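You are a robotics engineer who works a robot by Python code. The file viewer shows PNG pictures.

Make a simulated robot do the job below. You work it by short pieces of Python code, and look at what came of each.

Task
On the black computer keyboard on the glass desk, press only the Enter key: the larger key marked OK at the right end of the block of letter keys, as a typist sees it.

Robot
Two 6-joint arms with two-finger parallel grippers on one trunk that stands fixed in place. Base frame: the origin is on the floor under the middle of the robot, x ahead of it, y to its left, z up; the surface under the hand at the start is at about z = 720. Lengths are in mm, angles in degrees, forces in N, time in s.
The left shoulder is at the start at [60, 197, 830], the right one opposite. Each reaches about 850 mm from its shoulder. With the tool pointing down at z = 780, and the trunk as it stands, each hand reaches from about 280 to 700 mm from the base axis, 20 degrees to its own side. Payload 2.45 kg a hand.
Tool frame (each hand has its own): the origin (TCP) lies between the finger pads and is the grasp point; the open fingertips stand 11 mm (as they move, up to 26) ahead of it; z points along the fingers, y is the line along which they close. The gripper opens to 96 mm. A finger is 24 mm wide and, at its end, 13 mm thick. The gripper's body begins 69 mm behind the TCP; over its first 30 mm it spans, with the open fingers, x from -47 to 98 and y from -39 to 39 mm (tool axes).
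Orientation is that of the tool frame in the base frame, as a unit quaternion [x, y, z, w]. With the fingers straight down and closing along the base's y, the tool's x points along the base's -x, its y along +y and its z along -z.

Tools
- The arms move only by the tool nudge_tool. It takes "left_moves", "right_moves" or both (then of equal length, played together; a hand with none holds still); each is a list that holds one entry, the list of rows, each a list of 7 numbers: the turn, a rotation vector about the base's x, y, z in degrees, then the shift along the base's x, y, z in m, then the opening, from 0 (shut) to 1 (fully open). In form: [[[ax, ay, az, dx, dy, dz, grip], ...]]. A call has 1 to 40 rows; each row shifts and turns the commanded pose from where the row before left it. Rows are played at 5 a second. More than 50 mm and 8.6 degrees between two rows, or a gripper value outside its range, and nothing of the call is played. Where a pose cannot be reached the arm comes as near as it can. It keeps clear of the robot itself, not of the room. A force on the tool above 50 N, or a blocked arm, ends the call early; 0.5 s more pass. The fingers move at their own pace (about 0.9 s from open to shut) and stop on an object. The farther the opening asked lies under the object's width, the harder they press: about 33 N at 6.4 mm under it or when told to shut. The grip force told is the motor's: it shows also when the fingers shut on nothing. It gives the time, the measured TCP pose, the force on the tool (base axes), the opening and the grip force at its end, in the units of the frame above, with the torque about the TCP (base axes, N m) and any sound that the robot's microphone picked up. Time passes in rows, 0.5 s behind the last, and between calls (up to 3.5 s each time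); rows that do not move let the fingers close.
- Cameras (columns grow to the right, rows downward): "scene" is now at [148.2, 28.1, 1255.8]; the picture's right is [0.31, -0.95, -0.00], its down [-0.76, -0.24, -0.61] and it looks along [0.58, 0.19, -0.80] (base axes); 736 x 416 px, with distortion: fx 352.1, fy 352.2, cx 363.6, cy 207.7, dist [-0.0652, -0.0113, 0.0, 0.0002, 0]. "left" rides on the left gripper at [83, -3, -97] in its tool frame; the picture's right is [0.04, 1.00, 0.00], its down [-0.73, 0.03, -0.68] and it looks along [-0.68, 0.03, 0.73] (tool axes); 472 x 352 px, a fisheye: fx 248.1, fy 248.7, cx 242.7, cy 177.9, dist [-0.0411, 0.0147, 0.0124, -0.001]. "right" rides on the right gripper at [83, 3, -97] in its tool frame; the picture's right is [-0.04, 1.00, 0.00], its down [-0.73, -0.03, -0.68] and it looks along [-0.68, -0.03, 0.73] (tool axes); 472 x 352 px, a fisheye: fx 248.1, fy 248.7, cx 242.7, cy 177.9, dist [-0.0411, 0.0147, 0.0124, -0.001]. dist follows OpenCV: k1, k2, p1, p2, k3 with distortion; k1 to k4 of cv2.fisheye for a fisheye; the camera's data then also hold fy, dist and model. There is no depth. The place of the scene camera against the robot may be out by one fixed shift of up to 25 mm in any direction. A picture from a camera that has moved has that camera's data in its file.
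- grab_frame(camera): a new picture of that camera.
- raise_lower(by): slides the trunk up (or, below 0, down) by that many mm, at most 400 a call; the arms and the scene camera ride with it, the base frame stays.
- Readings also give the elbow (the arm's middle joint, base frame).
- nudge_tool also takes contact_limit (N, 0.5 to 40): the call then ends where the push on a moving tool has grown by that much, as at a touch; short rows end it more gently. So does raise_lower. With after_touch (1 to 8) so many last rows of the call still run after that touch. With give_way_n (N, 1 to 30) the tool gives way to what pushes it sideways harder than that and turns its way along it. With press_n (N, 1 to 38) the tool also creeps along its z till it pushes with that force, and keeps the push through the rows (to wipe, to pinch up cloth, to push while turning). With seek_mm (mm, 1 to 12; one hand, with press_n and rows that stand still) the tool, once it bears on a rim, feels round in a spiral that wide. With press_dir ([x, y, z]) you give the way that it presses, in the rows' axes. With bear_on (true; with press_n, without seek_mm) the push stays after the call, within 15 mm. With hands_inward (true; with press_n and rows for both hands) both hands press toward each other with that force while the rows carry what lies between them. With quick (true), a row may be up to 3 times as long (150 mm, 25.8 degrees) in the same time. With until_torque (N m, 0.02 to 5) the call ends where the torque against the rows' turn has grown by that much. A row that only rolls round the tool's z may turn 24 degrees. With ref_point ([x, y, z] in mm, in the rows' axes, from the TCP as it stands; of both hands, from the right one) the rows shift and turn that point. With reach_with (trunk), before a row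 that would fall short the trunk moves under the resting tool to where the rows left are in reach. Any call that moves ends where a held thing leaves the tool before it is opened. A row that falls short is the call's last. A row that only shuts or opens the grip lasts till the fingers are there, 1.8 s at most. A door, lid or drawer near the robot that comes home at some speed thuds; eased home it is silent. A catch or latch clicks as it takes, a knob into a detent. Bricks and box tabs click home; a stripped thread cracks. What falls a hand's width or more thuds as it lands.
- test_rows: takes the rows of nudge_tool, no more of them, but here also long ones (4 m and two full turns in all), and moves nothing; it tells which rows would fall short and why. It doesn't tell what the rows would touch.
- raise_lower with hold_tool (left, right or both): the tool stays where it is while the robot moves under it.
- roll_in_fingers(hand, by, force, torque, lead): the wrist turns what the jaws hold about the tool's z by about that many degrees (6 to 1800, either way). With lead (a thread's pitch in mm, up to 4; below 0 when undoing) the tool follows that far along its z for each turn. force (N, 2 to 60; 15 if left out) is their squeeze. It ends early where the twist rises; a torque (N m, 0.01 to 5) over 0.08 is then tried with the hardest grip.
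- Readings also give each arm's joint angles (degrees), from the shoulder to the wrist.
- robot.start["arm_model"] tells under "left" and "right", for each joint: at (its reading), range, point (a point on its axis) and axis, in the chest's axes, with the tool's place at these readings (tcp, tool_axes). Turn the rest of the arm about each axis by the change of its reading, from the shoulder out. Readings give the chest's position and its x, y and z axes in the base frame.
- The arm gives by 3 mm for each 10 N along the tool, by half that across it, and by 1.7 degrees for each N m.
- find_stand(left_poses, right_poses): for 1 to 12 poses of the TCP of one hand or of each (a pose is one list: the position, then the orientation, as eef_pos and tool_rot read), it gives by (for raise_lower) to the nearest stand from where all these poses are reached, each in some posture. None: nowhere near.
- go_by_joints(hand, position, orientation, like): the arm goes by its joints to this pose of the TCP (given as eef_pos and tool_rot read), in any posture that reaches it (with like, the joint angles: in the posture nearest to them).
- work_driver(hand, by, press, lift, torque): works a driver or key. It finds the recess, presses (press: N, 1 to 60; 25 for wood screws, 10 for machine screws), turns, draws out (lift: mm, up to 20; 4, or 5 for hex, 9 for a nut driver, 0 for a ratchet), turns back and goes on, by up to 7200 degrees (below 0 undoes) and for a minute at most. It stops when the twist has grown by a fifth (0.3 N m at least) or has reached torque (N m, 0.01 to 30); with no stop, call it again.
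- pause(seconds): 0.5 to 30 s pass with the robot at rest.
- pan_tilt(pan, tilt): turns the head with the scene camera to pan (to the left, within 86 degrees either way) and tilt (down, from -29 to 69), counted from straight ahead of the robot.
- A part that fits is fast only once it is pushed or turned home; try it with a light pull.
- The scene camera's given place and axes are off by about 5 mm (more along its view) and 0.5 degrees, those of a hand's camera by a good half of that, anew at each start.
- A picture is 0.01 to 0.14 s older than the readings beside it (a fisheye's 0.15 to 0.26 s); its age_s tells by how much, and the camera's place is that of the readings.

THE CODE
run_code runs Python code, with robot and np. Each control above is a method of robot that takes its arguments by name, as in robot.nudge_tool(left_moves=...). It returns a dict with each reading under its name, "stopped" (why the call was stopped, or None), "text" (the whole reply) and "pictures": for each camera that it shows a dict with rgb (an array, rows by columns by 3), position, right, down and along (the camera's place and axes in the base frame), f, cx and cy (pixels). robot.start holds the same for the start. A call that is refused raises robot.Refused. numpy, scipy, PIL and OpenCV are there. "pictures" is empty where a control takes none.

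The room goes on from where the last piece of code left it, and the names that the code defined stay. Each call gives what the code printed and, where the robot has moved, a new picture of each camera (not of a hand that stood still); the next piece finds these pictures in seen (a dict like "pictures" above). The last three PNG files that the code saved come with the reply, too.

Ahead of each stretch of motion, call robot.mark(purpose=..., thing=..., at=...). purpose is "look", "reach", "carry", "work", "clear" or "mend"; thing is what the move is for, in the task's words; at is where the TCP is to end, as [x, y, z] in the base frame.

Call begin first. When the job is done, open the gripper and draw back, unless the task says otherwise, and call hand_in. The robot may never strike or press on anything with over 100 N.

Request:
begin()

```text
The code runs in /workdir/runs/start0.
time: 0.0
left_eef_pos: [425.6, 211.0, 987.2]
left_tool_rot: [0.0, 1.0, 0.0, -0.001]
left_contact_force: [-0.1, 0.0, 0.4]
left_wrist_torque: [0.0, 0.03, 0.0]
left_width: 96.1
left_grip_force: 0.1
left_joint angles: [-17.9, 10.9, 0.0, 78.2, -19.2, 96.9, 16.6]
left_elbow: [156.1, 279.5, 1139.9]
right_eef_pos: [524.5, -150.0, 1005.3]
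right_tool_rot: [-0.001, 1.0, 0.0, 0.0]
right_contact_force: [0.1, -0.5, -1.1]
right_wrist_torque: [0.0, -0.01, 0.0]
right_width: 96.1
right_grip_force: 0.2
right_joint angles: [-21.3, 38.5, 0.0, 34.1, -20.4, 113.6, 14.1]
right_elbow: [281.2, -198.6, 1082.8]
trunk travel left (down, up): [-305.0, 285.0]
chest position: [0.1, 0.1, 827.4]
chest axes: [[1.0, 0.0, -0.0006], [0.0, 1.0, 0.0], [0.0006, 0.0, 1.0]]
head pan, tilt: [17.8, 52.6]
at 0 s; pictures: scene, right, left
```

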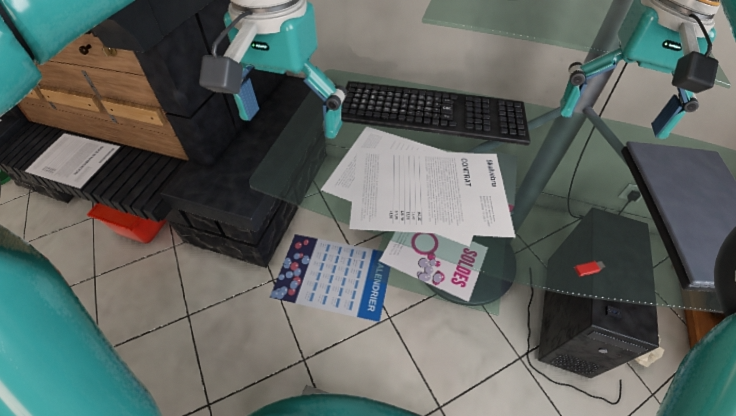

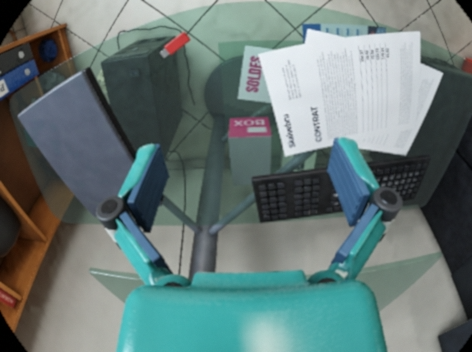

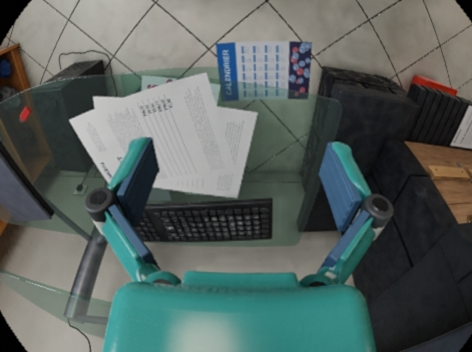

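```python
from PIL import Image
import cv2
S=robot.start
print(S.keys())
for k,p in S['pictures'].items():
    print(k,{a:(b if a!='rgb' else b.shape) for a,b in p.items()})
print(S['arm_model'])
def crop(p,box,sc,name):
    im=Image.fromarray(p['rgb']).crop(box)
    im=im.resize((im.width*sc,im.height*sc),Image.BICUBIC); im.save(name)
crop(S['pictures']['scene'],(320,70,550,160),6,'a.png')
crop(S['pictures']['left'],(110,180,300,260),7,'b.png')
crop(S['pictures']['right'],(240,140,440,240),7,'c.png')
```

```text
dict_keys(['stopped', 'text', 'time', 'left_eef_pos', 'left_tool_rot', 'left_contact_force', 'left_wrist_torque', 'left_width', 'left_grip_force', 'left_joint angles', 'left_elbow', 'right_eef_pos', 'right_tool_rot', 'right_contact_force', 'right_wrist_torque', 'right_width', 'right_grip_force', 'right_joint angles', 'right_elbow', 'trunk travel left (down, up)', 'chest position', 'chest axes', 'head pan, tilt', 'pictures', 'arm_model'])
scene {'position': array([ 148.2,   28.1, 1255.8]), 'right': array([ 3.064e-01, -9.519e-01, -2.000e-04]), 'down': array([-0.757 , -0.2435, -0.6064]), 'along': array([ 0.5772,  0.1859, -0.7952]), 'f': 352.1, 'cx': 363.6, 'cy': 207.7, 'fy': 352.2, 'dist': array([-0.0652, -0.0113,  0.    ,  0.0002,  0.    ]), 'model': 'radial', 'age_s': 0.043, 'rgb': (416, 736, 3)}
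right {'position': array([ 441.6, -147.3, 1103.3]), 'right': array([4.020e-02, 9.992e-01, 5.000e-04]), 'down': array([ 0.7348, -0.0299,  0.6776]), 'along': array([ 0.6771, -0.0269, -0.7354]), 'f': 248.1, 'cx': 242.7, 'cy': 177.9, 'fy': 248.7, 'dist': array([-0.0411,  0.0147,  0.0124, -0.001 ]), 'model': 'fisheye', 'age_s': 0.204, 'rgb': (352, 472, 3)}
left {'position': array([ 340.9,  207.5, 1085.5]), 'right': array([-4.000e-02,  9.992e-01, -1.000e-04]), 'down': array([0.7331, 0.0295, 0.6796]), 'along': array([ 0.679 ,  0.0271, -0.7337]), 'f': 248.1, 'cx': 242.7, 'cy': 177.9, 'fy': 248.7, 'dist': array([-0.0411,  0.0147,  0.0124, -0.001 ]), 'model': 'fisheye', 'age_s': 0.2, 'rgb': (352, 472, 3)}
{'left': {'at': [-17.9, 10.89, 0.0, 78.22, -19.17, 96.87, 16.58], 'range': [[-129.0, 129.0], [-84.0, 118.0], [0.0, 0.0], [2.0, 147.0], [-164.0, 164.0], [-115.0, 115.0], [-172.0, 172.0]], 'point': [[59.6, 143.0, -147.0], [59.5, 197.2, 1.5], [77.5, 225.5, 96.2], [152.6, 279.3, 314.5], [238.9, 265.8, 358.8], [423.4, 210.8, 382.1], [423.5, 210.8, 312.1]], 'axis': [[-0.0006, 0.3429, 0.9394], [0.3076, 0.8939, -0.3261], [0.0, 0.0, 0.0], [0.3076, 0.8939, -0.3261], [-0.9514, 0.2834, -0.1206], [0.2855, 0.9584, -0.0001], [-0.0009, 0.0004, 1.0]], 'slides': [False, False, False, False, False, False, False], 'tcp': [423.6, 210.7, 160.5], 'tool_axes': [[-1.0, 0.0001, -0.0009], [0.0001, 1.0, -0.0004], [0.0009, -0.0004, -1.0]]}, 'right': {'at': [-21.33, 38.5, 0.0, 34.07, -20.38, 113.6, 14.11], 'range': [[-129.0, 129.0], [-84.0, 118.0], [0.0, 0.0], [2.0, 147.0], [-164.0, 164.0], [-115.0, 115.0], [-172.0, 172.0]], 'point': [[59.6, -143.0, -147.0], [59.5, -197.2, 1.5], [117.7, -202.8, 83.2], [279.4, -198.8, 256.5], [350.5, -193.6, 323.6], [522.9, -150.3, 401.3], [522.9, -150.3, 331.3]], 'axis': [[0.0006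, 0.3429, -0.9394], [-0.3639, 0.875, 0.3192], [0.0, 0.0, 0.0], [-0.3639, 0.875, 0.3192], [0.8885, 0.2233, 0.4009], [-0.2438, 0.9698, 0.0002], [0.0006, 0.0003, -1.0]], 'slides': [False, False, False, False, False, False, False], 'tcp': [523.0, -150.3, 179.7], 'tool_axes': [[-1.0, 0.0001, -0.0006], [0.0001, 1.0, 0.0003], [0.0006, 0.0003, -1.0]]}}
at 0 s; pictures: a.png, b.png, c.png
```

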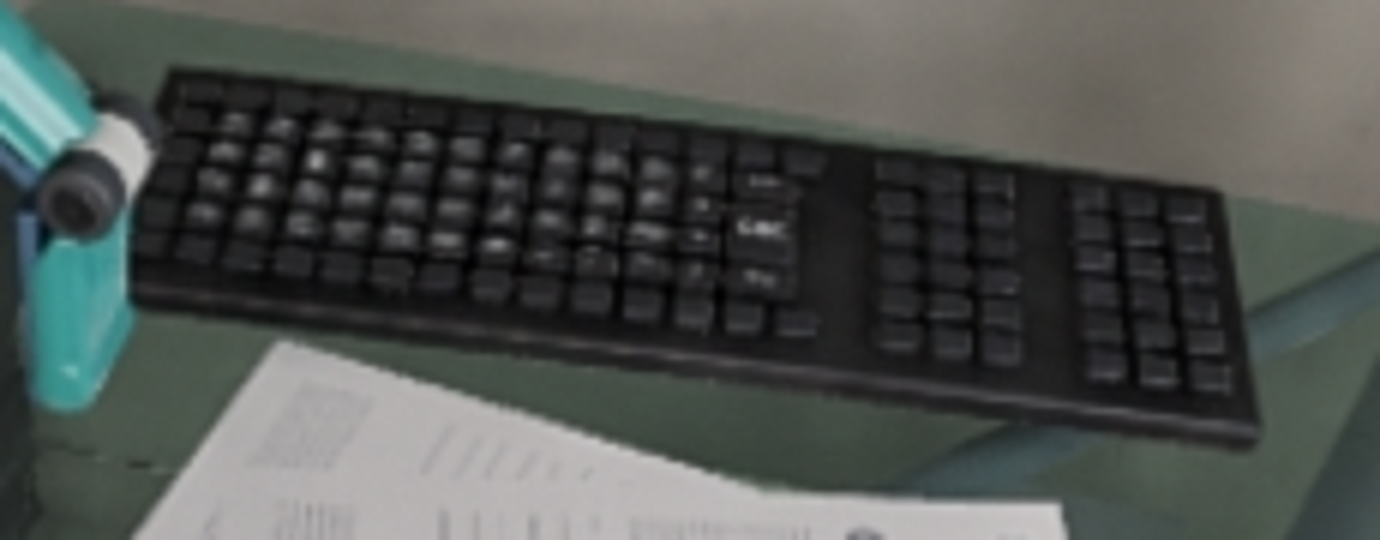

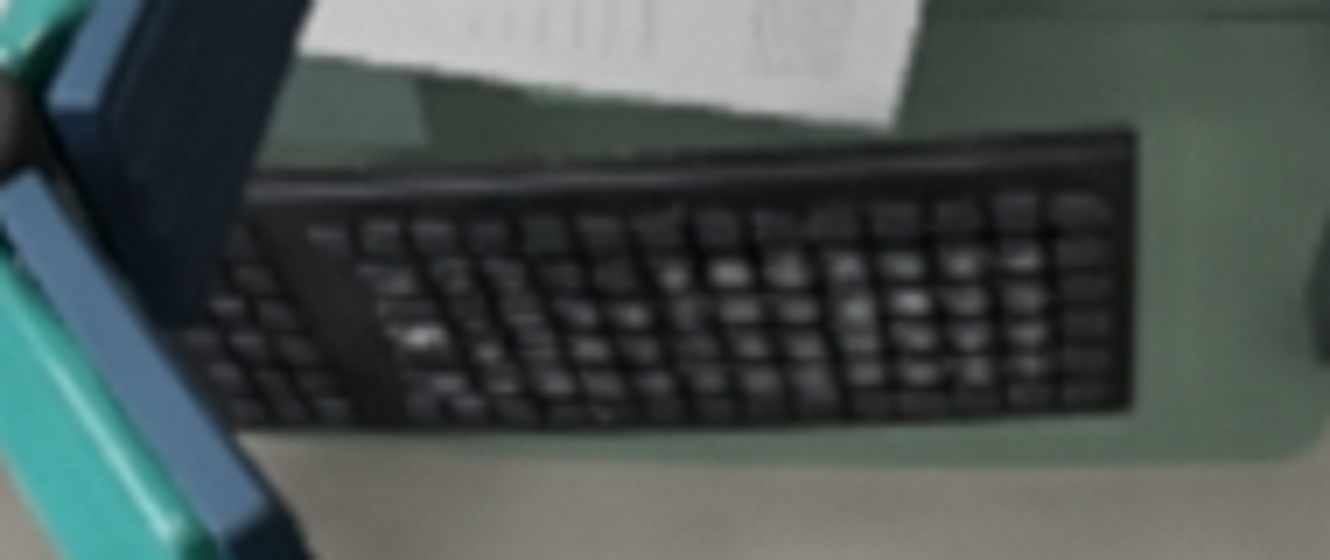

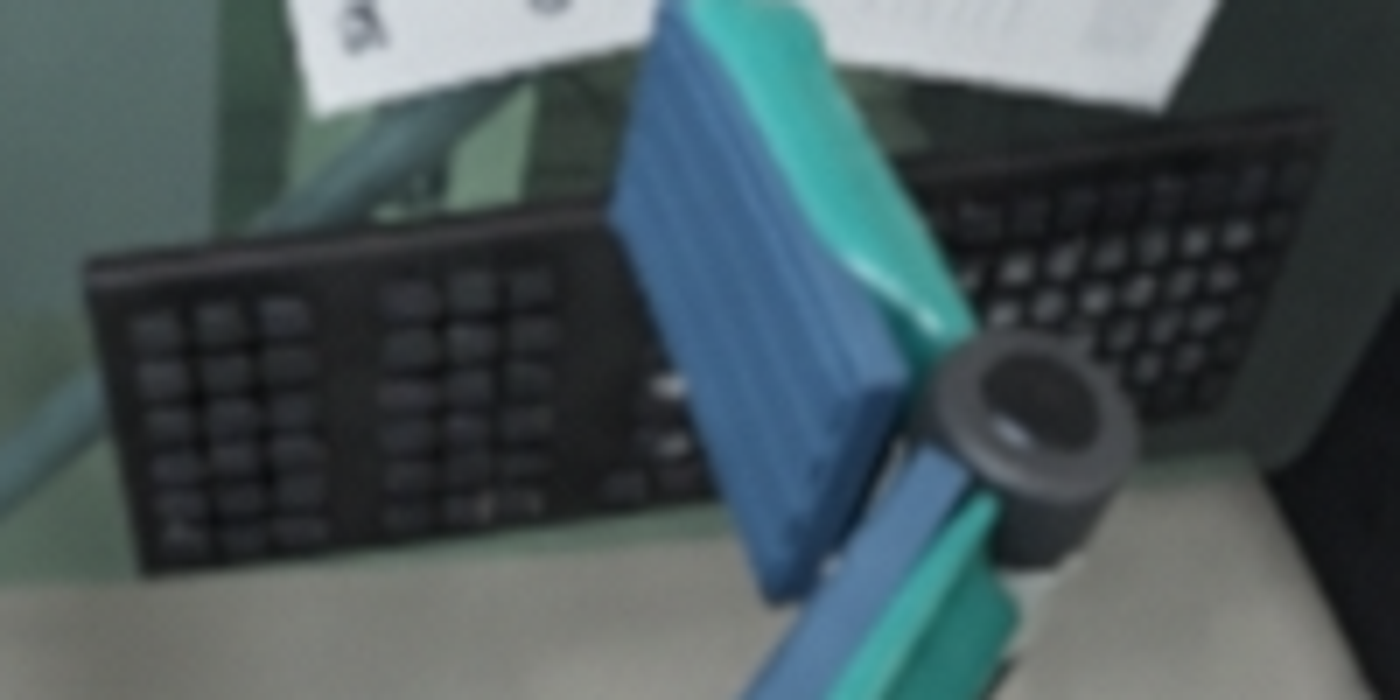

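```python
def KD(p): return np.array([[p['f'],0,p['cx']],[0,p['fy'],p['cy']],[0,0,1.]]), np.array(p['dist'],float)
def Rm(p): return np.array([p['right'],p['down'],p['along']],float)
def ray(p,uv):
    K,D=KD(p); a=np.array([[uv]],float)
    n=(cv2.fisheye.undistortPoints(a,K,D) if p['model']=='fisheye' else cv2.undistortPoints(a,K,D))[0,0]
    d=Rm(p).T@np.array([n[0],n[1],1]); return np.array(p['position'],float),d/np.linalg.norm(d)
def proj(p,P):
    K,D=KD(p); P=np.atleast_2d(P).astype(float); c=(P-p['position'])@Rm(p).T
    if p['model']=='fisheye': return cv2.fisheye.projectPoints(c[:,None,:],np.zeros(3),np.zeros(3),K,D)[0][:,0]
    return cv2.projectPoints(c,np.zeros(3),np.zeros(3),K,D)[0][:,0]
def tri(obs):
    A=np.zeros((3,3));b=np.zeros(3);rs=[ray(p,uv) for p,uv in obs]
    for o,d in rs:
        M=np.eye(3)-np.outer(d,d);A+=M;b+=M@o
    X=np.linalg.solve(A,b)
    return X.round(1),[round(float(np.linalg.norm(np.cross(X-o,d))),1) for o,d in rs]
def onz(p,uv,z):
    o,d=ray(p,uv); return (o+d*(z-o[2])/d[2]).round(1)
P0=S['pictures'];sc,L,Rr=P0['scene'],P0['left'],P0['right']
a=lambda x,y:(320+x/6-.5,70+y/6-.5)
b=lambda x,y:(110+x/7-.5,180+y/7-.5)
c=lambda x,y:(240+x/7-.5,140+y/7-.5)
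print('OK',tri([(sc,a(762,228)),(L,b(420,336))]))
print('OK3',tri([(sc,a(762,228)),(L,b(420,336)),(Rr,c(680,385))]))
print('farR',tri([(sc,a(1222,190)),(Rr,c(142,578))]))
print('nearR',tri([(sc,a(1260,430)),(Rr,c(85,270))]))
print('farL',tri([(sc,a(170,68)),(L,b(1132,410)),(Rr,c(1222,412))]))
print('nearL',tri([(L,b(1137,135)),(Rr,c(1335,108))]))
print('paper',tri([(sc,a(280,341)),(L,b(892,128)),(Rr,c(1163,108))]))
print('paper2',tri([(sc,a(1061,504)),(Rr,c(318,116))]))
def ortho(p,x0,x1,y0,y1,z,s,name=None):
    xs=np.arange(x1,x0,-1/s); ys=np.arange(y1,y0,-1/s)
    X,Y=np.meshgrid(xs,ys,indexing='ij')
    uv=proj(p,np.c_[X.ravel(),Y.ravel(),np.full(X.size,z)]).reshape(*X.shape,2).astype(np.float32)
    im=cv2.remap(p['rgb'],uv[...,0],uv[...,1],cv2.INTER_CUBIC)
    im=(255*(im/255.)**0.6).astype(np.uint8)
    if name: Image.fromarray(im).save(name)
    return im
```

```text
OK (array([826. ,  51.1, 758.2]), [10.0, 10.0])
OK3 (array([832.8,  48.7, 749.9]), [13.0, 7.2, 6.0])
farR (array([ 920.5, -121.9,  752.7]), [9.5, 9.5])
nearR (array([ 762.7, -137.3,  766.9]), [9.5, 9.5])
farL (array([876.3, 303.5, 741.3]), [13.0, 7.5, 5.6])
nearL (array([728.9, 285.7, 730. ]), [0.6, 0.6])
paper (array([736.1, 211. , 730.8]), [11.8, 6.4, 5.7])
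paper2 (array([724.6, -76. , 749.7]), [7.9, 7.9])
at 0 s; pictures: none, as the robot has not moved
```

```python
for k in P0:
    im=Image.fromarray(P0[k]['rgb']); im.resize((im.width*3,im.height*3),Image.BICUBIC).save(k+'0.png')
print('OK LR',tri([(L,b(420,336)),(Rr,c(680,385))]))
print('farL',tri([(L,b(1132,410)),(Rr,c(1222,412))]))
print('paper',tri([(L,b(892,128)),(Rr,c(1163,108))]))
from scipy.spatial.transform import Rotation as Ro
R0=Ro.from_quat([0,1,0,0])
for hand in ('left','right'):
  for t in (0,15,20,25,30,35,40,45,50):
    q=(Ro.from_euler('y',-t,degrees=True)*R0).as_quat()
    r=robot.find_stand(**{hand+'_poses':[[815,45,745,*q]]})
    print(hand,t,r['text'])
```

```text
OK LR (array([831.5,  47.3, 742.8]), [0.6, 0.6])
farL (array([873.6, 302.4, 735.4]), [0.9, 0.9])
paper (array([735. , 210.9, 723.6]), [0.4, 0.4])
left 0 by: None
left 15 by: None
left 20 by: None
left 25 by: None
left 30 by: None
left 35 by: None
left 40 by: None
left 45 by: None
left 50 by: None
right 0 by: None
right 15 by: None
right 20 by: None
right 25 by: None
right 30 by: None
right 35 by: None
right 40 by: None
right 45 by: None
right 50 by: None
at 0 s; pictures: scene, right0.png, left0.png
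```

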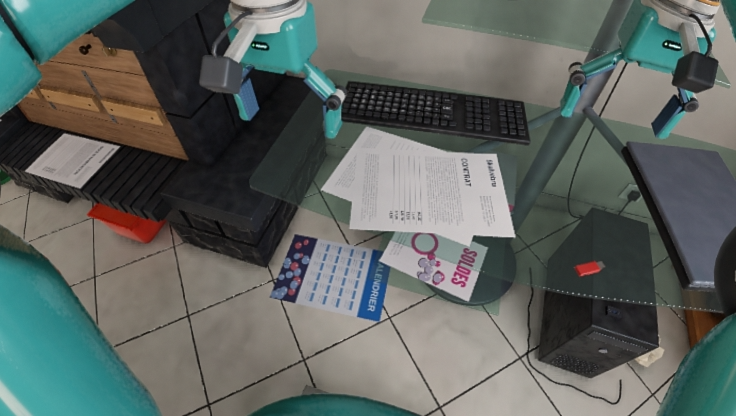

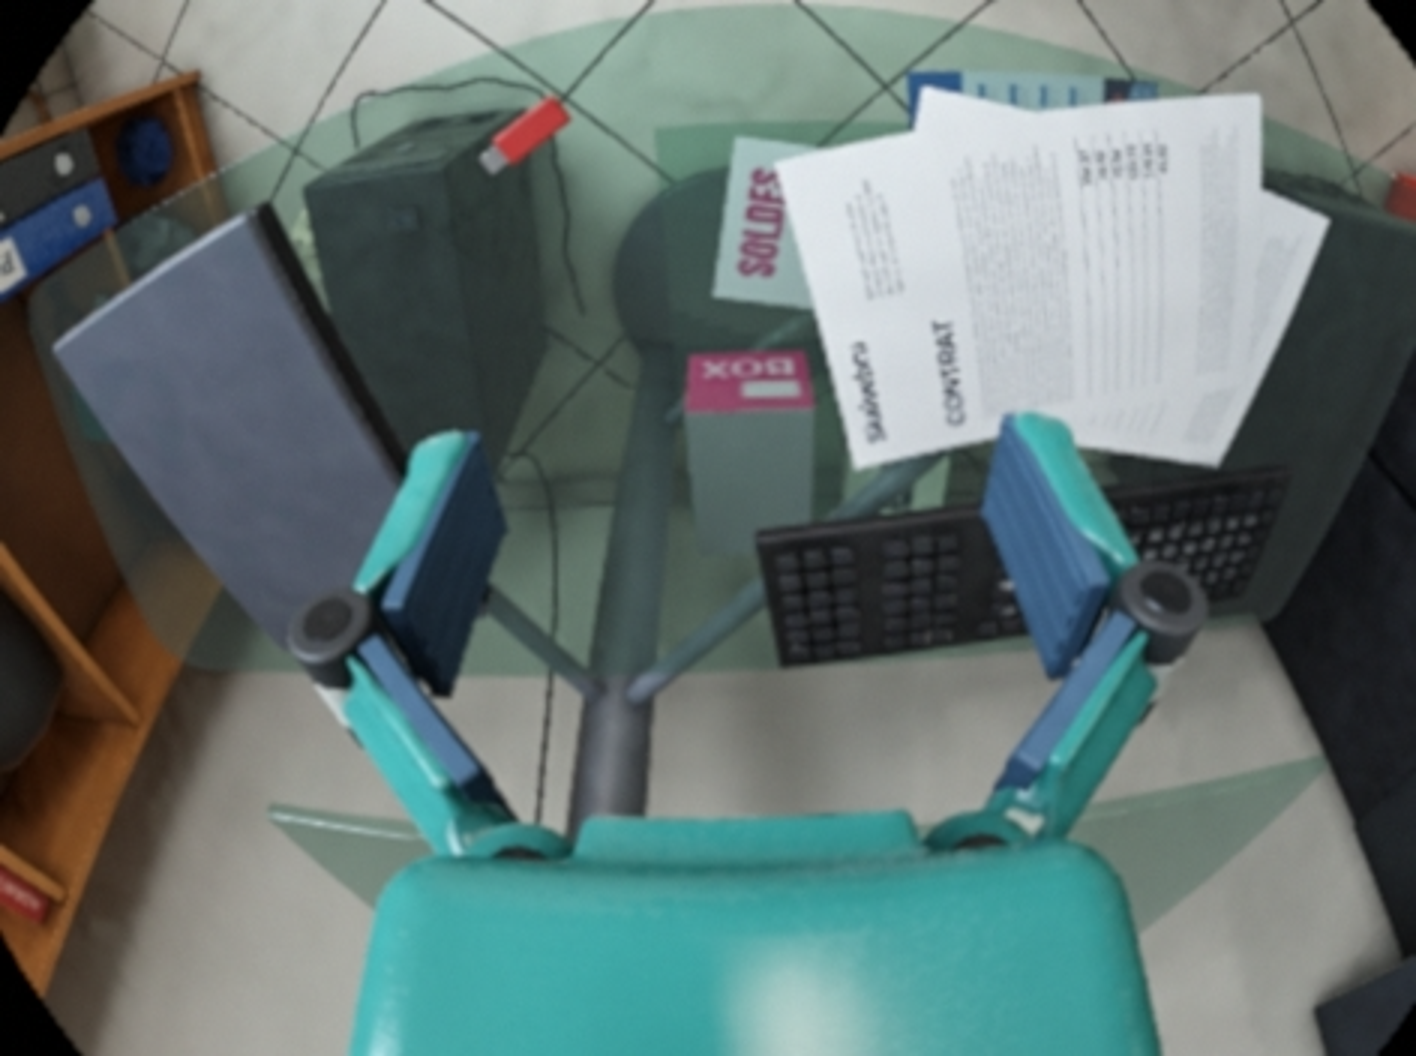

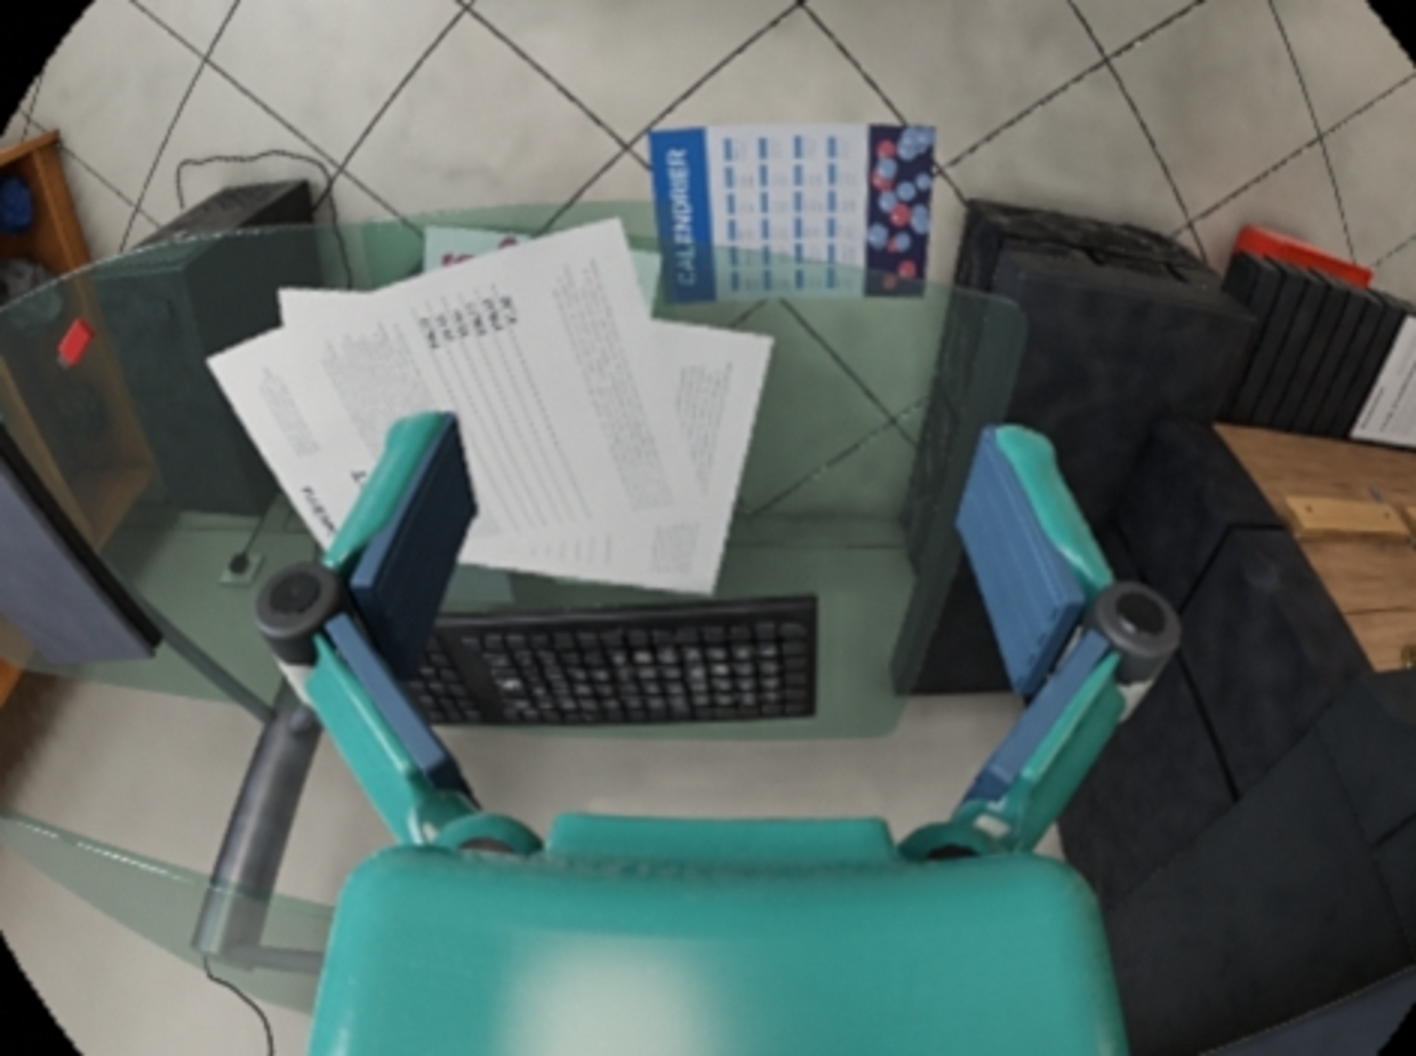

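```python
from scipy.optimize import least_squares
t3=lambda x,y:(x/3-.5,y/3-.5)
# shared points: scene, left, right
pts=[(a(762,228),b(420,336),c(680,385)),
     (a(170,68),b(1132,410),c(1222,412)),
     (a(280,341),b(892,128),c(1163,108)),
     ((349,228),t3(619,218),t3(1260,94)),
     ((515.5,236.5),t3(207,359),t3(773,163)),
     ((320.5,189),t3(773,339),t3(1329,218)),
     ((471,245.5),t3(280,289),t3(921,87)),
    ]
XL=[]
for s,l,r in pts:
    X,e=tri([(L,l),(Rr,r)]);XL.append(X);print(X,e)
XL=np.array(XL)
def shifted(p,d,rv=(0,0,0)):
    q=dict(p);q['position']=np.array(p['position'])+d
    M=Ro.from_rotvec(rv).as_matrix()
    for k in('right','down','along'):q[k]=M@np.array(p[k])
    return q
f=lambda x:np.r_[(proj(shifted(sc,x[:3],x[3:]),XL)-np.array([p[0] for p in pts])).ravel(),x[3:]/0.009*0.7,x[:3]/20*.7]
r=least_squares(f,np.zeros(6));print(r.x,r.fun.round(1))
scs=shifted(sc,r.x[:3],r.x[3:]);SX=r.x.copy()
print('shelf L',tri([(scs,(422,22)),(Rr,t3(1322,760))]))
print('shelf R',tri([(scs,(731,85)),(Rr,t3(270,806))]))
print('farR',tri([(scs,a(1222,190)),(Rr,c(142,578))]))
print('nearR',tri([(scs,a(1260,430)),(Rr,c(85,270))]))
print('OK',tri([(scs,a(762,228)),(L,b(420,336)),(Rr,c(680,385))]))
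fr=[robot.grab_frame(camera='scene')['pictures']['scene'] for i in range(8)]
avg=dict(scs);avg['rgb']=np.mean([x['rgb'] for x in fr],0).astype(np.uint8)
ortho(avg,740,930,-80,180,742,5,'a.png')
for roll in (0,90,180,-90):
  for t in (45,50,55,60,65,70):
    R=Ro.from_euler('z',-11,degrees=True)*Ro.from_euler('y',-t,degrees=True)*R0*Ro.from_euler('z',roll,degrees=True)
    P=np.array([831,47,740])-R.apply([0,0,15])
    print(roll,t,robot.find_stand(left_poses=[[*P,*R.as_quat()]])['text'])
```

```text
[831.5  47.3 742.8] [0.6, 0.6]
[873.6 302.4 735.4] [0.9, 0.9]
[735.  210.9 723.6] [0.4, 0.4]
[462.6 156.3 720.9] [0.5, 0.5]
[ 534.3 -129.2  722.8] [1.4, 1.4]
[530.4 238.8 721.5] [0.3, 0.3]
[491.3 -53.3 721.3] [1.0, 1.0]
[-1.23251840e+01 -8.95826581e-01 -1.70790445e+01 -2.36053351e-03
 -2.52048662e-03 -2.74777255e-03] [ 0.2  0.2  0.1  0.1 -0.1 -0.6  0.4  0.2  0.6 -0.3 -0.1  0.4 -1.   0.1
 -0.2 -0.2 -0.2 -0.4 -0.  -0.6]
shelf L (array([688.1, 107.8, 992.8]), [1.7, 1.7])
shelf R (array([ 730.2, -385.4,  977.6]), [1.1, 1.1])
farR (array([ 926.4, -124.9,  737.2]), [0.0, 0.0])
nearR (array([ 780.6, -142.2,  737.5]), [0.9, 0.9])
OK (array([831.6,  47.5, 742.9]), [0.4, 0.7, 0.5])
0 45 by: None
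0 50 by: None
0 55 by: None
0 60 by: 0.0
0 65 by: 0.0
0 70 by: 0.0
90 45 by: None
90 50 by: None
90 55 by: None
90 60 by: 0.0
90 65 by: 0.0
90 70 by: 0.0
180 45 by: None
180 50 by: None
180 55 by: None
180 60 by: 0.0
180 65 by: 0.0
180 70 by: 0.0
-90 45 by: None
-90 50 by: None
-90 55 by: None
-90 60 by: 0.0
-90 65 by: 0.0
-90 70 by: 0.0
at 0 s; pictures: scene, a.png
```

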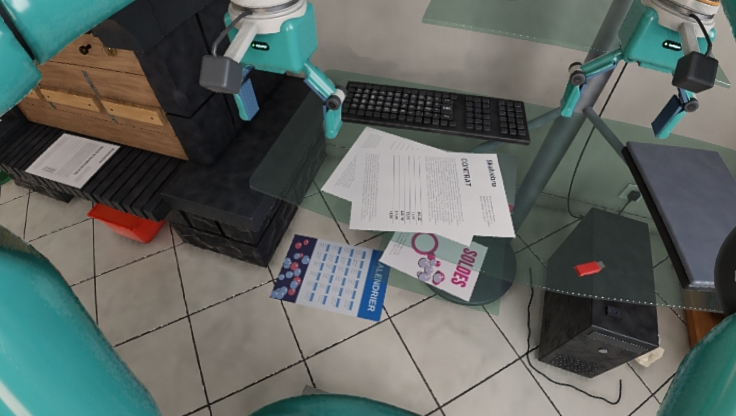

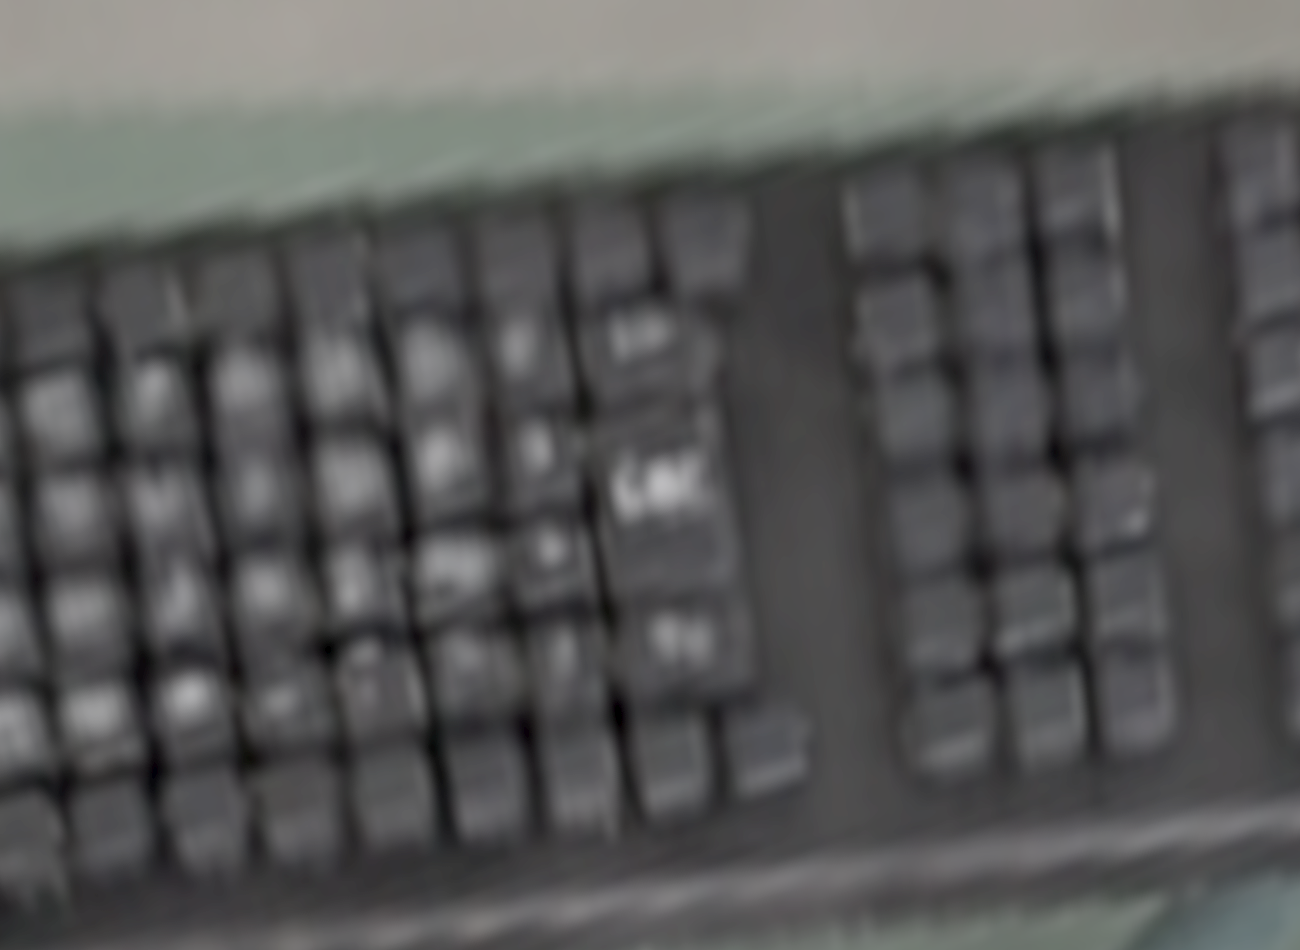

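```python
for z in (980,990):
    print(z,'scene',[onz(scs,uv,z).tolist() for uv in [(422,22),(500,34),(590,52),(731,85)]])
    print(z,'left',[onz(L,t3(*uv),z).tolist() for uv in [(0,812),(100,843),(200,873),(333,905)]])
AM=S['arm_model']['left']
def fk(q,chest=np.array(S['chest position']),CA=np.array(S['chest axes']).T):
    R=np.eye(3);t=np.zeros(3);pts=[]
    for i in range(7):
        p=np.array(AM['point'][i]);ax=np.array(AM['axis'][i]);pts.append(R@p+t)
        if np.linalg.norm(ax)<.5: continue
        Ri=Ro.from_rotvec(ax/np.linalg.norm(ax)*np.radians(q[i]-AM['at'][i])).as_matrix()
        t=R@(p-Ri@p)+t;R=R@Ri
    return CA@(R@np.array(AM['tcp'])+t)+chest,Ro.from_matrix(CA@R@np.array(AM['tool_axes']).T),np.array(pts)@CA.T+chest
def ik(P,R,q0,**k):
    def f(q):
        p,r,_=fk(q,**k);return np.r_[p-P,(r*R.inv()).as_rotvec()*300,(q-q0)*1e-3]
    r=least_squares(f,np.array(q0,float));return r.x,np.linalg.norm(r.fun[:6])
def ori(yaw,t,roll): return Ro.from_euler('z',yaw,degrees=True)*Ro.from_euler('y',-t,degrees=True)*R0*Ro.from_euler('z',roll,degrees=True)
def rows_from(poses,P,R,grips):
    rows=[]
    for (p,r),g in zip(poses,grips):
        rows.append([*np.degrees((r*R.inv()).as_rotvec()).tolist(),*((np.array(p)-P)/1000).tolist(),float(g)]);P=np.array(p);R=r
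    return rows
Ps=np.array(S['left_eef_pos']);Rs=Ro.from_quat(S['left_tool_rot'])
for roll in (160,-160):
    R=ori(-11,60,roll);print(roll,R.as_matrix().round(2))
    Pe=np.array([770,55,795.]);N=32
    poses=[];q=np.array(S['left_joint angles'],float)
    for i in range(1,N+1):
        u=i/N;s=u-np.sin(2*np.pi*u)/(2*np.pi)*.5
        poses.append((Ps+(Pe-Ps)*s,ori(-11*s,60*s,roll*s)))
        q,e=ik(*poses[-1],q)
        if i%4==0:print(i,q.round(0),round(e,1),(poses[-1][0]+poses[-1][1].apply([83,-3,-97])).round(0))
    for P in ([812,45,775],[812,45,758],[812,45,748]):
        q,e=ik(np.array(P),R,q);print(P,q.round(0),round(e,1),fk(q)[2][[3,5]].round(0).tolist())
    rows=rows_from(poses+[([812,45,775],R),([812,45,748],R)],Ps,Rs,[0]*(N+2))
    print(robot.test_rows(left_moves=[rows])['text'])
```

```text
980 scene [[712.5, 111.5, 980.0], [715.4, -12.4, 980.0], [712.5, -149.7, 980.0], [727.4, -383.1, 980.0]]
980 left [[760.8, -356.1, 980.0], [743.4, -209.6, 980.0], [739.0, -108.2, 980.0], [734.5, -3.4, 980.0]]
990 scene [[690.2, 108.2, 990.0], [693.0, -10.9, 990.0], [690.2, -142.8, 990.0], [704.5, -367.3, 990.0]]
990 left [[721.0, -302.7, 990.0], [705.3, -170.1, 990.0], [701.2, -78.2, 990.0], [697.2, 16.6, 990.0]]
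160 [[ 0.53 -0.01  0.85]
 [ 0.25 -0.96 -0.17]
 [ 0.81  0.3  -0.5 ]]
4 [-18.  13.   0.  79. -20.  90.   6.] 0.0 [ 361.  214. 1065.]
8 [-18.  15.  -0.  82. -22.  81.  -9.] 0.0 [ 394.  223. 1037.]
12 [-18.  18.  -0.  85. -26.  66. -31.] 0.0 [ 456.  229. 1000.]
16 [-18.  24.  -0.  87. -32.  48. -56.] 0.0 [542. 220. 966.]
20 [-17.  32.  -0.  86. -44.  31. -75.] 0.0 [626. 189. 945.]
24 [-15.  41.  -0.  83. -63.  20. -82.] 0.0 [683. 150. 932.]
28 [-14.  47.  -0.  78. -87.  15. -76.] 0.0 [714. 118. 920.]
32 [ -14.   52.   -0.   74. -107.   13.  -68.] 0.0 [731.  94. 910.]
[812, 45, 775] [ -13.   62.   -0.   57.  -77.   12. -100.] 0.0 [[365.0, 175.0, 969.0], [624.0, 82.0, 886.0]]
[812, 45, 758] [-12.  64.  -0.  58. -86.  11. -90.] 0.0 [[368.0, 175.0, 962.0], [624.0, 82.0, 869.0]]
[812, 45, 748] [-12.  64.  -0.  58. -92.  11. -85.] 0.0 [[370.0, 174.0, 957.0], [624.0, 82.0, 859.0]]
every row is in reach
-160 [[ 0.4  -0.35  0.85]
 [-0.43 -0.89 -0.17]
 [ 0.81 -0.3  -0.5 ]]
4 [-18.  13.   0.  79. -20.  90.  28.] 0.0 [ 361.  183. 1065.]
8 [-18.  15.  -0.  82. -22.  81.  45.] 0.0 [ 395.  147. 1037.]
12 [-18.  18.  -0.  85. -26.  66.  71.] 0.0 [ 453.  100. 1001.]
16 [-18.  24.  -0.  87. -32.  48. 104.] 0.0 [532.  57. 969.]
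20 [-17.  32.  -0.  86. -44.  31. 143.] 0.0 [610.  33. 949.]
24 [-15.  41.  -0.  83. -63.  20. 184.] 0.0 [666.  29. 935.]
28 [-14.  47.  -0.  78. -87.  15. 222.] 0.0 [700.  33. 923.]
32 [ -14.   52.   -0.   74. -107.   13.  252.] 0.0 [721.  38. 912.]
[812, 45, 775] [-13.  62.  -0.  57. -77.  12. 220.] 0.0 [[365.0, 175.0, 969.0], [624.0, 82.0, 886.0]]
[812, 45, 758] [-12.  64.  -0.  58. -86.  11. 230.] 0.0 [[368.0, 175.0, 962.0], [624.0, 82.0, 869.0]]
[812, 45, 748] [-12.  64.  -0.  58. -92.  11. 235.] 0.0 [[370.0, 174.0, 957.0], [624.0, 82.0, 859.0]]
left hand would fall short: row 24, 25, 26, 27, 29, 31 (row 24: joint 6 at its end (1 is at the shoulder); short by 13.0 mm and 5.0 degrees; another posture of the arm reaches the last pose; with reach_with the robot looks for a place from which the rows are in reach)
at 0 s; pictures: scene
```

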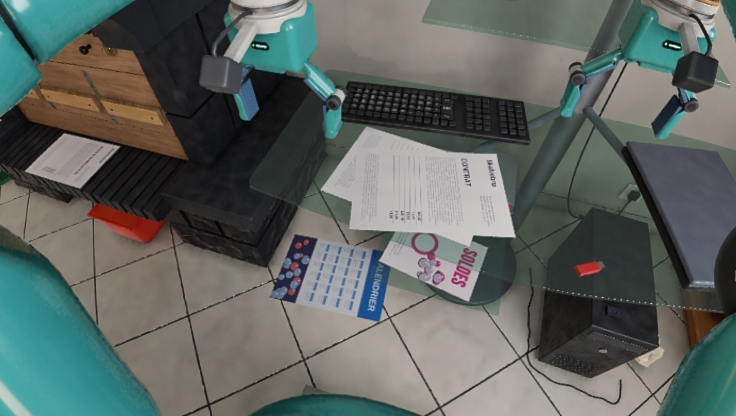

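```python
KEY=np.array([831.5,47.5,742.5])
def plan(t,yaw,roll,N=32,show=False):
    R=ori(yaw,t,roll)
    tip=np.array([-12,8,20.])
    low=min([np.array([-12,y,20.]) for y in (-8,8)],key=lambda v:R.apply(v)[2])
    Pk=KEY-R.apply(low)
    Pe=Pk+np.array([-40,8,45.])
    poses=[];q=np.array(S['left_joint angles'],float)
    for i in range(1,N+1):
        u=i/N;s=u-np.sin(2*np.pi*u)/(2*np.pi)*.5
        poses.append((Ps+(Pe-Ps)*s+np.array([0,0,-25.])*np.sin(np.pi*s),ori(yaw*s,t*s,roll*s)))
        q,e=ik(*poses[-1],q)
        if show and i%2==0:print(i,q.round(0),poses[-1][0].round(0),(poses[-1][0]+poses[-1][1].apply([83,-3,-97])).round(0))
    for dz in (15,-8):
        q,e=ik(Pk+[0,0,dz],R,q);print(t,Pk.round(0),dz,q.round(0),round(e,1))
    rows=rows_from(poses+[(Pk+[-20,4,30],R),(Pk+[0,0,15],R),(Pk+[0,0,-8],R)],Ps,Rs,[0]*(N+3))
    print(robot.test_rows(left_moves=[rows])['text'])
    return poses,Pk,R
for t in (48,50,52,54,56): plan(t,-11,160)
```

```text
48 [825.  45. 766.] 15 [ -14.   79.    0.   13.  -22.   45. -156.] 0.1
48 [825.  45. 766.] -8 [ -13.   76.    0.   25.  -25.   37. -152.] 0.0
every row is in reach
50 [825.  45. 766.] 15 [ -14.   72.   -0.   30.  -27.   34. -150.] 0.0
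50 [825.  45. 766.] -8 [ -13.   72.   -0.   33.  -30.   30. -147.] 0.0
every row is in reach
52 [824.  46. 766.] 15 [ -13.   69.   -0.   37.  -31.   28. -145.] 0.0
52 [824.  46. 766.] -8 [ -13.   70.   -0.   39.  -34.   25. -143.] 0.0
every row is in reach
54 [823.  46. 766.] 15 [ -13.   67.   -0.   42.  -36.   24. -140.] 0.0
54 [823.  46. 766.] -8 [ -13.   68.   -0.   44.  -40.   21. -137.] 0.0
every row is in reach
56 [822.  46. 765.] 15 [ -13.   66.    0.   46.  -43.   19. -134.] 0.0
56 [822.  46. 765.] -8 [ -12.   67.    0.   48.  -48.   17. -129.] 0.0
every row is in reach
at 0 s; pictures: scene
```

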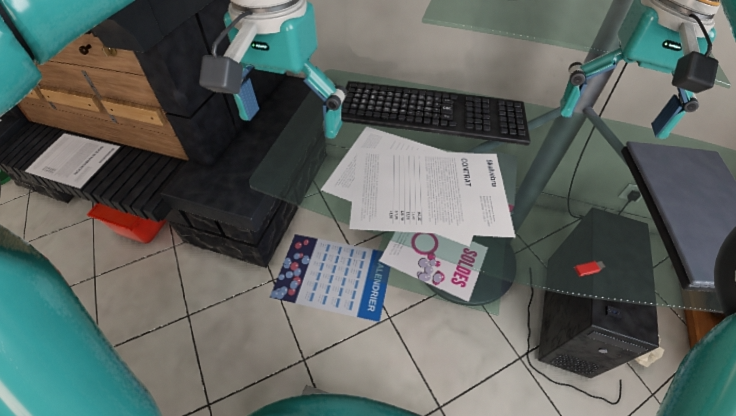

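```python
poses,Pk,Rk=plan(53,-11,160,N=30,show=True)
rows=rows_from(poses,Ps,Rs,[max(0,1-(i+1)/8) for i in range(30)])
print(np.linalg.norm(np.array(rows)[:,:3],axis=1).round(1))
print(robot.test_rows(left_moves=[rows])['text'])
```

```text
2 [-18.  12.   0.  79. -20.  93.  11.] [438. 206. 978.] [ 352.  211. 1073.]
4 [-18.  13.  -0.  80. -20.  90.   5.] [452. 199. 968.] [ 364.  215. 1059.]
6 [-18.  14.  -0.  81. -21.  85.  -3.] [470. 191. 956.] [ 381.  219. 1043.]
8 [-18.  16.  -0.  82. -22.  79. -12.] [493. 181. 940.] [ 405.  224. 1023.]
10 [-18.  19.  -0.  83. -24.  71. -24.] [520. 169. 922.] [ 438.  227. 1001.]
12 [-17.  22.  -0.  84. -26.  63. -37.] [552. 155. 902.] [480. 228. 979.]
14 [-17.  26.  -0.  84. -28.  55. -51.] [587. 140. 883.] [528. 224. 960.]
16 [-17.  30.  -0.  82. -31.  47. -65.] [622. 124. 865.] [579. 212. 947.]
18 [-16.  35.  -0.  80. -35.  40. -78.] [657. 109. 851.] [626. 195. 940.]
20 [-16.  39.  -0.  77. -38.  34. -90.] [689.  95. 839.] [667. 174. 937.]
22 [ -16.   43.   -0.   73.  -41.   30. -101.] [716.  83. 830.] [698. 152. 936.]
24 [ -15.   47.   -0.   70.  -44.   26. -109.] [739.  73. 823.] [721. 133. 935.]
26 [ -15.   50.   -0.   66.  -46.   24. -116.] [757.  65. 818.] [737. 116. 934.]
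28 [ -15.   53.   -0.   63.  -47.   22. -122.] [771.  59. 814.] [749. 102. 932.]
30 [ -15.   55.    0.   60.  -47.   21. -128.] [783.  54. 811.] [759.  90. 931.]
53 [823.  46. 766.] 15 [ -13.   68.    0.   39.  -34.   26. -143.] 0.0
53 [823.  46. 766.] -8 [ -13.   69.    0.   42.  -37.   23. -140.] 0.0
every row is in reach
[3.  3.1 3.4 3.8 4.2 4.8 5.3 6.  6.6 7.2 7.7 8.2 8.5 8.8 8.9 8.9 8.7 8.5
 8.1 7.6 7.1 6.5 5.9 5.3 4.7 4.1 3.7 3.3 3.1 2.9]
every row is in reach
at 0 s; pictures: scene
```

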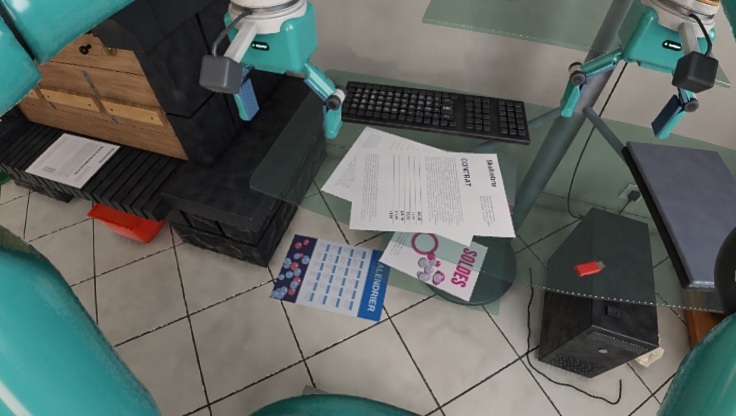

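```python
N=33;Pe=Pk+np.array([-42,6,26.])
poses=[]
for i in range(1,N+1):
    u=i/N;s=u-np.sin(2*np.pi*u)/(2*np.pi)*.5
    poses.append((Ps+(Pe-Ps)*s+np.array([0,0,-25.])*np.sin(np.pi*s),ori(-11*s,53*s,160*s)))
rows=rows_from(poses,Ps,Rs,[max(0,1-(i+1)/10) for i in range(N)])
print(np.linalg.norm(np.array(rows)[:,:3],axis=1).max())
tr=robot.test_rows(left_moves=[rows])['text'];print(tr)
if 'every row is in reach' in tr:
    robot.mark(purpose='reach',thing='Enter key marked OK',at=Pe.round(1).tolist())
    r1=robot.nudge_tool(left_moves=[rows]);print(r1['text'])
```

```text
8.085890390141182
every row is in reach
time: 7.2
left_eef_pos: [780.1, 51.7, 789.6]
left_tool_rot: [0.893, 0.068, 0.428, 0.119]
left_contact_force: [0.7, -0.2, -0.4]
left_wrist_torque: [-0.02, -0.01, 0.01]
left_width: 0.0
left_grip_force: 25.6
left_joint angles: [-14.1, 55.9, 0.0, 62.8, -53.4, 18.4, -121.6]
left_elbow: [346.0, 183.7, 1001.8]
right_eef_pos: [524.6, -150.4, 1005.0]
right_tool_rot: [-0.001, 1.0, 0.0, -0.001]
right_contact_force: [-1.0, 0.5, -0.4]
right_wrist_torque: [-0.03, 0.0, 0.03]
right_width: 96.1
right_grip_force: 0.1
right_joint angles: [-21.3, 38.5, 0.0, 34.2, -20.4, 113.6, 14.1]
right_elbow: [281.2, -198.6, 1082.8]
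left joints allow a turn about the tool's z of: [50.0, -290.0]
trunk travel left (down, up): [-305.0, 285.0]
chest position: [0.2, 0.1, 827.4]
chest axes: [[1.0, 0.0, -0.0007], [0.0, 1.0, 0.0], [0.0007, 0.0, 1.0]]
head pan, tilt: [17.8, 52.6]
at 7 s; pictures: scene, left
```

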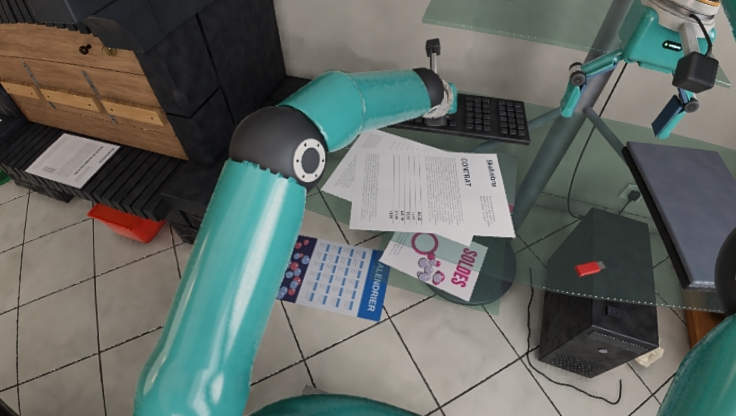

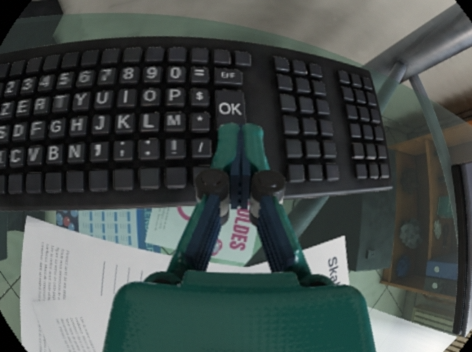

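```python
g=[robot.grab_frame(camera='left') for i in range(6)]
L1=dict(g[-1]['pictures']['left']);L1['rgb']=np.mean([x['pictures']['left']['rgb'] for x in g],0).astype(np.uint8)
print({k:v for k,v in L1.items() if k!='rgb'})
G=dict(L1);G['rgb']=(255*(L1['rgb']/255.)**.6).astype(np.uint8)
crop(G,(170,40,310,220),7,'a.png')
ortho(L1,760,920,-60,180,742.5,5,'b.png')
print(proj(L1,KEY))
```

```text
{'position': array([755.1,  87.9, 911.1]), 'right': array([ 0.0468, -0.9523,  0.3016]), 'down': array([-0.9875, -0.0898, -0.13  ]), 'along': array([ 0.1509, -0.2916, -0.9445]), 'f': 248.1, 'cx': 242.7, 'cy': 177.9, 'fy': 248.7, 'dist': array([-0.0411,  0.0147,  0.0124, -0.001 ]), 'model': 'fisheye', 'age_s': 0.195}
[[231.06632799 111.78339218]]
at 7 s; pictures: a.png, b.png
```

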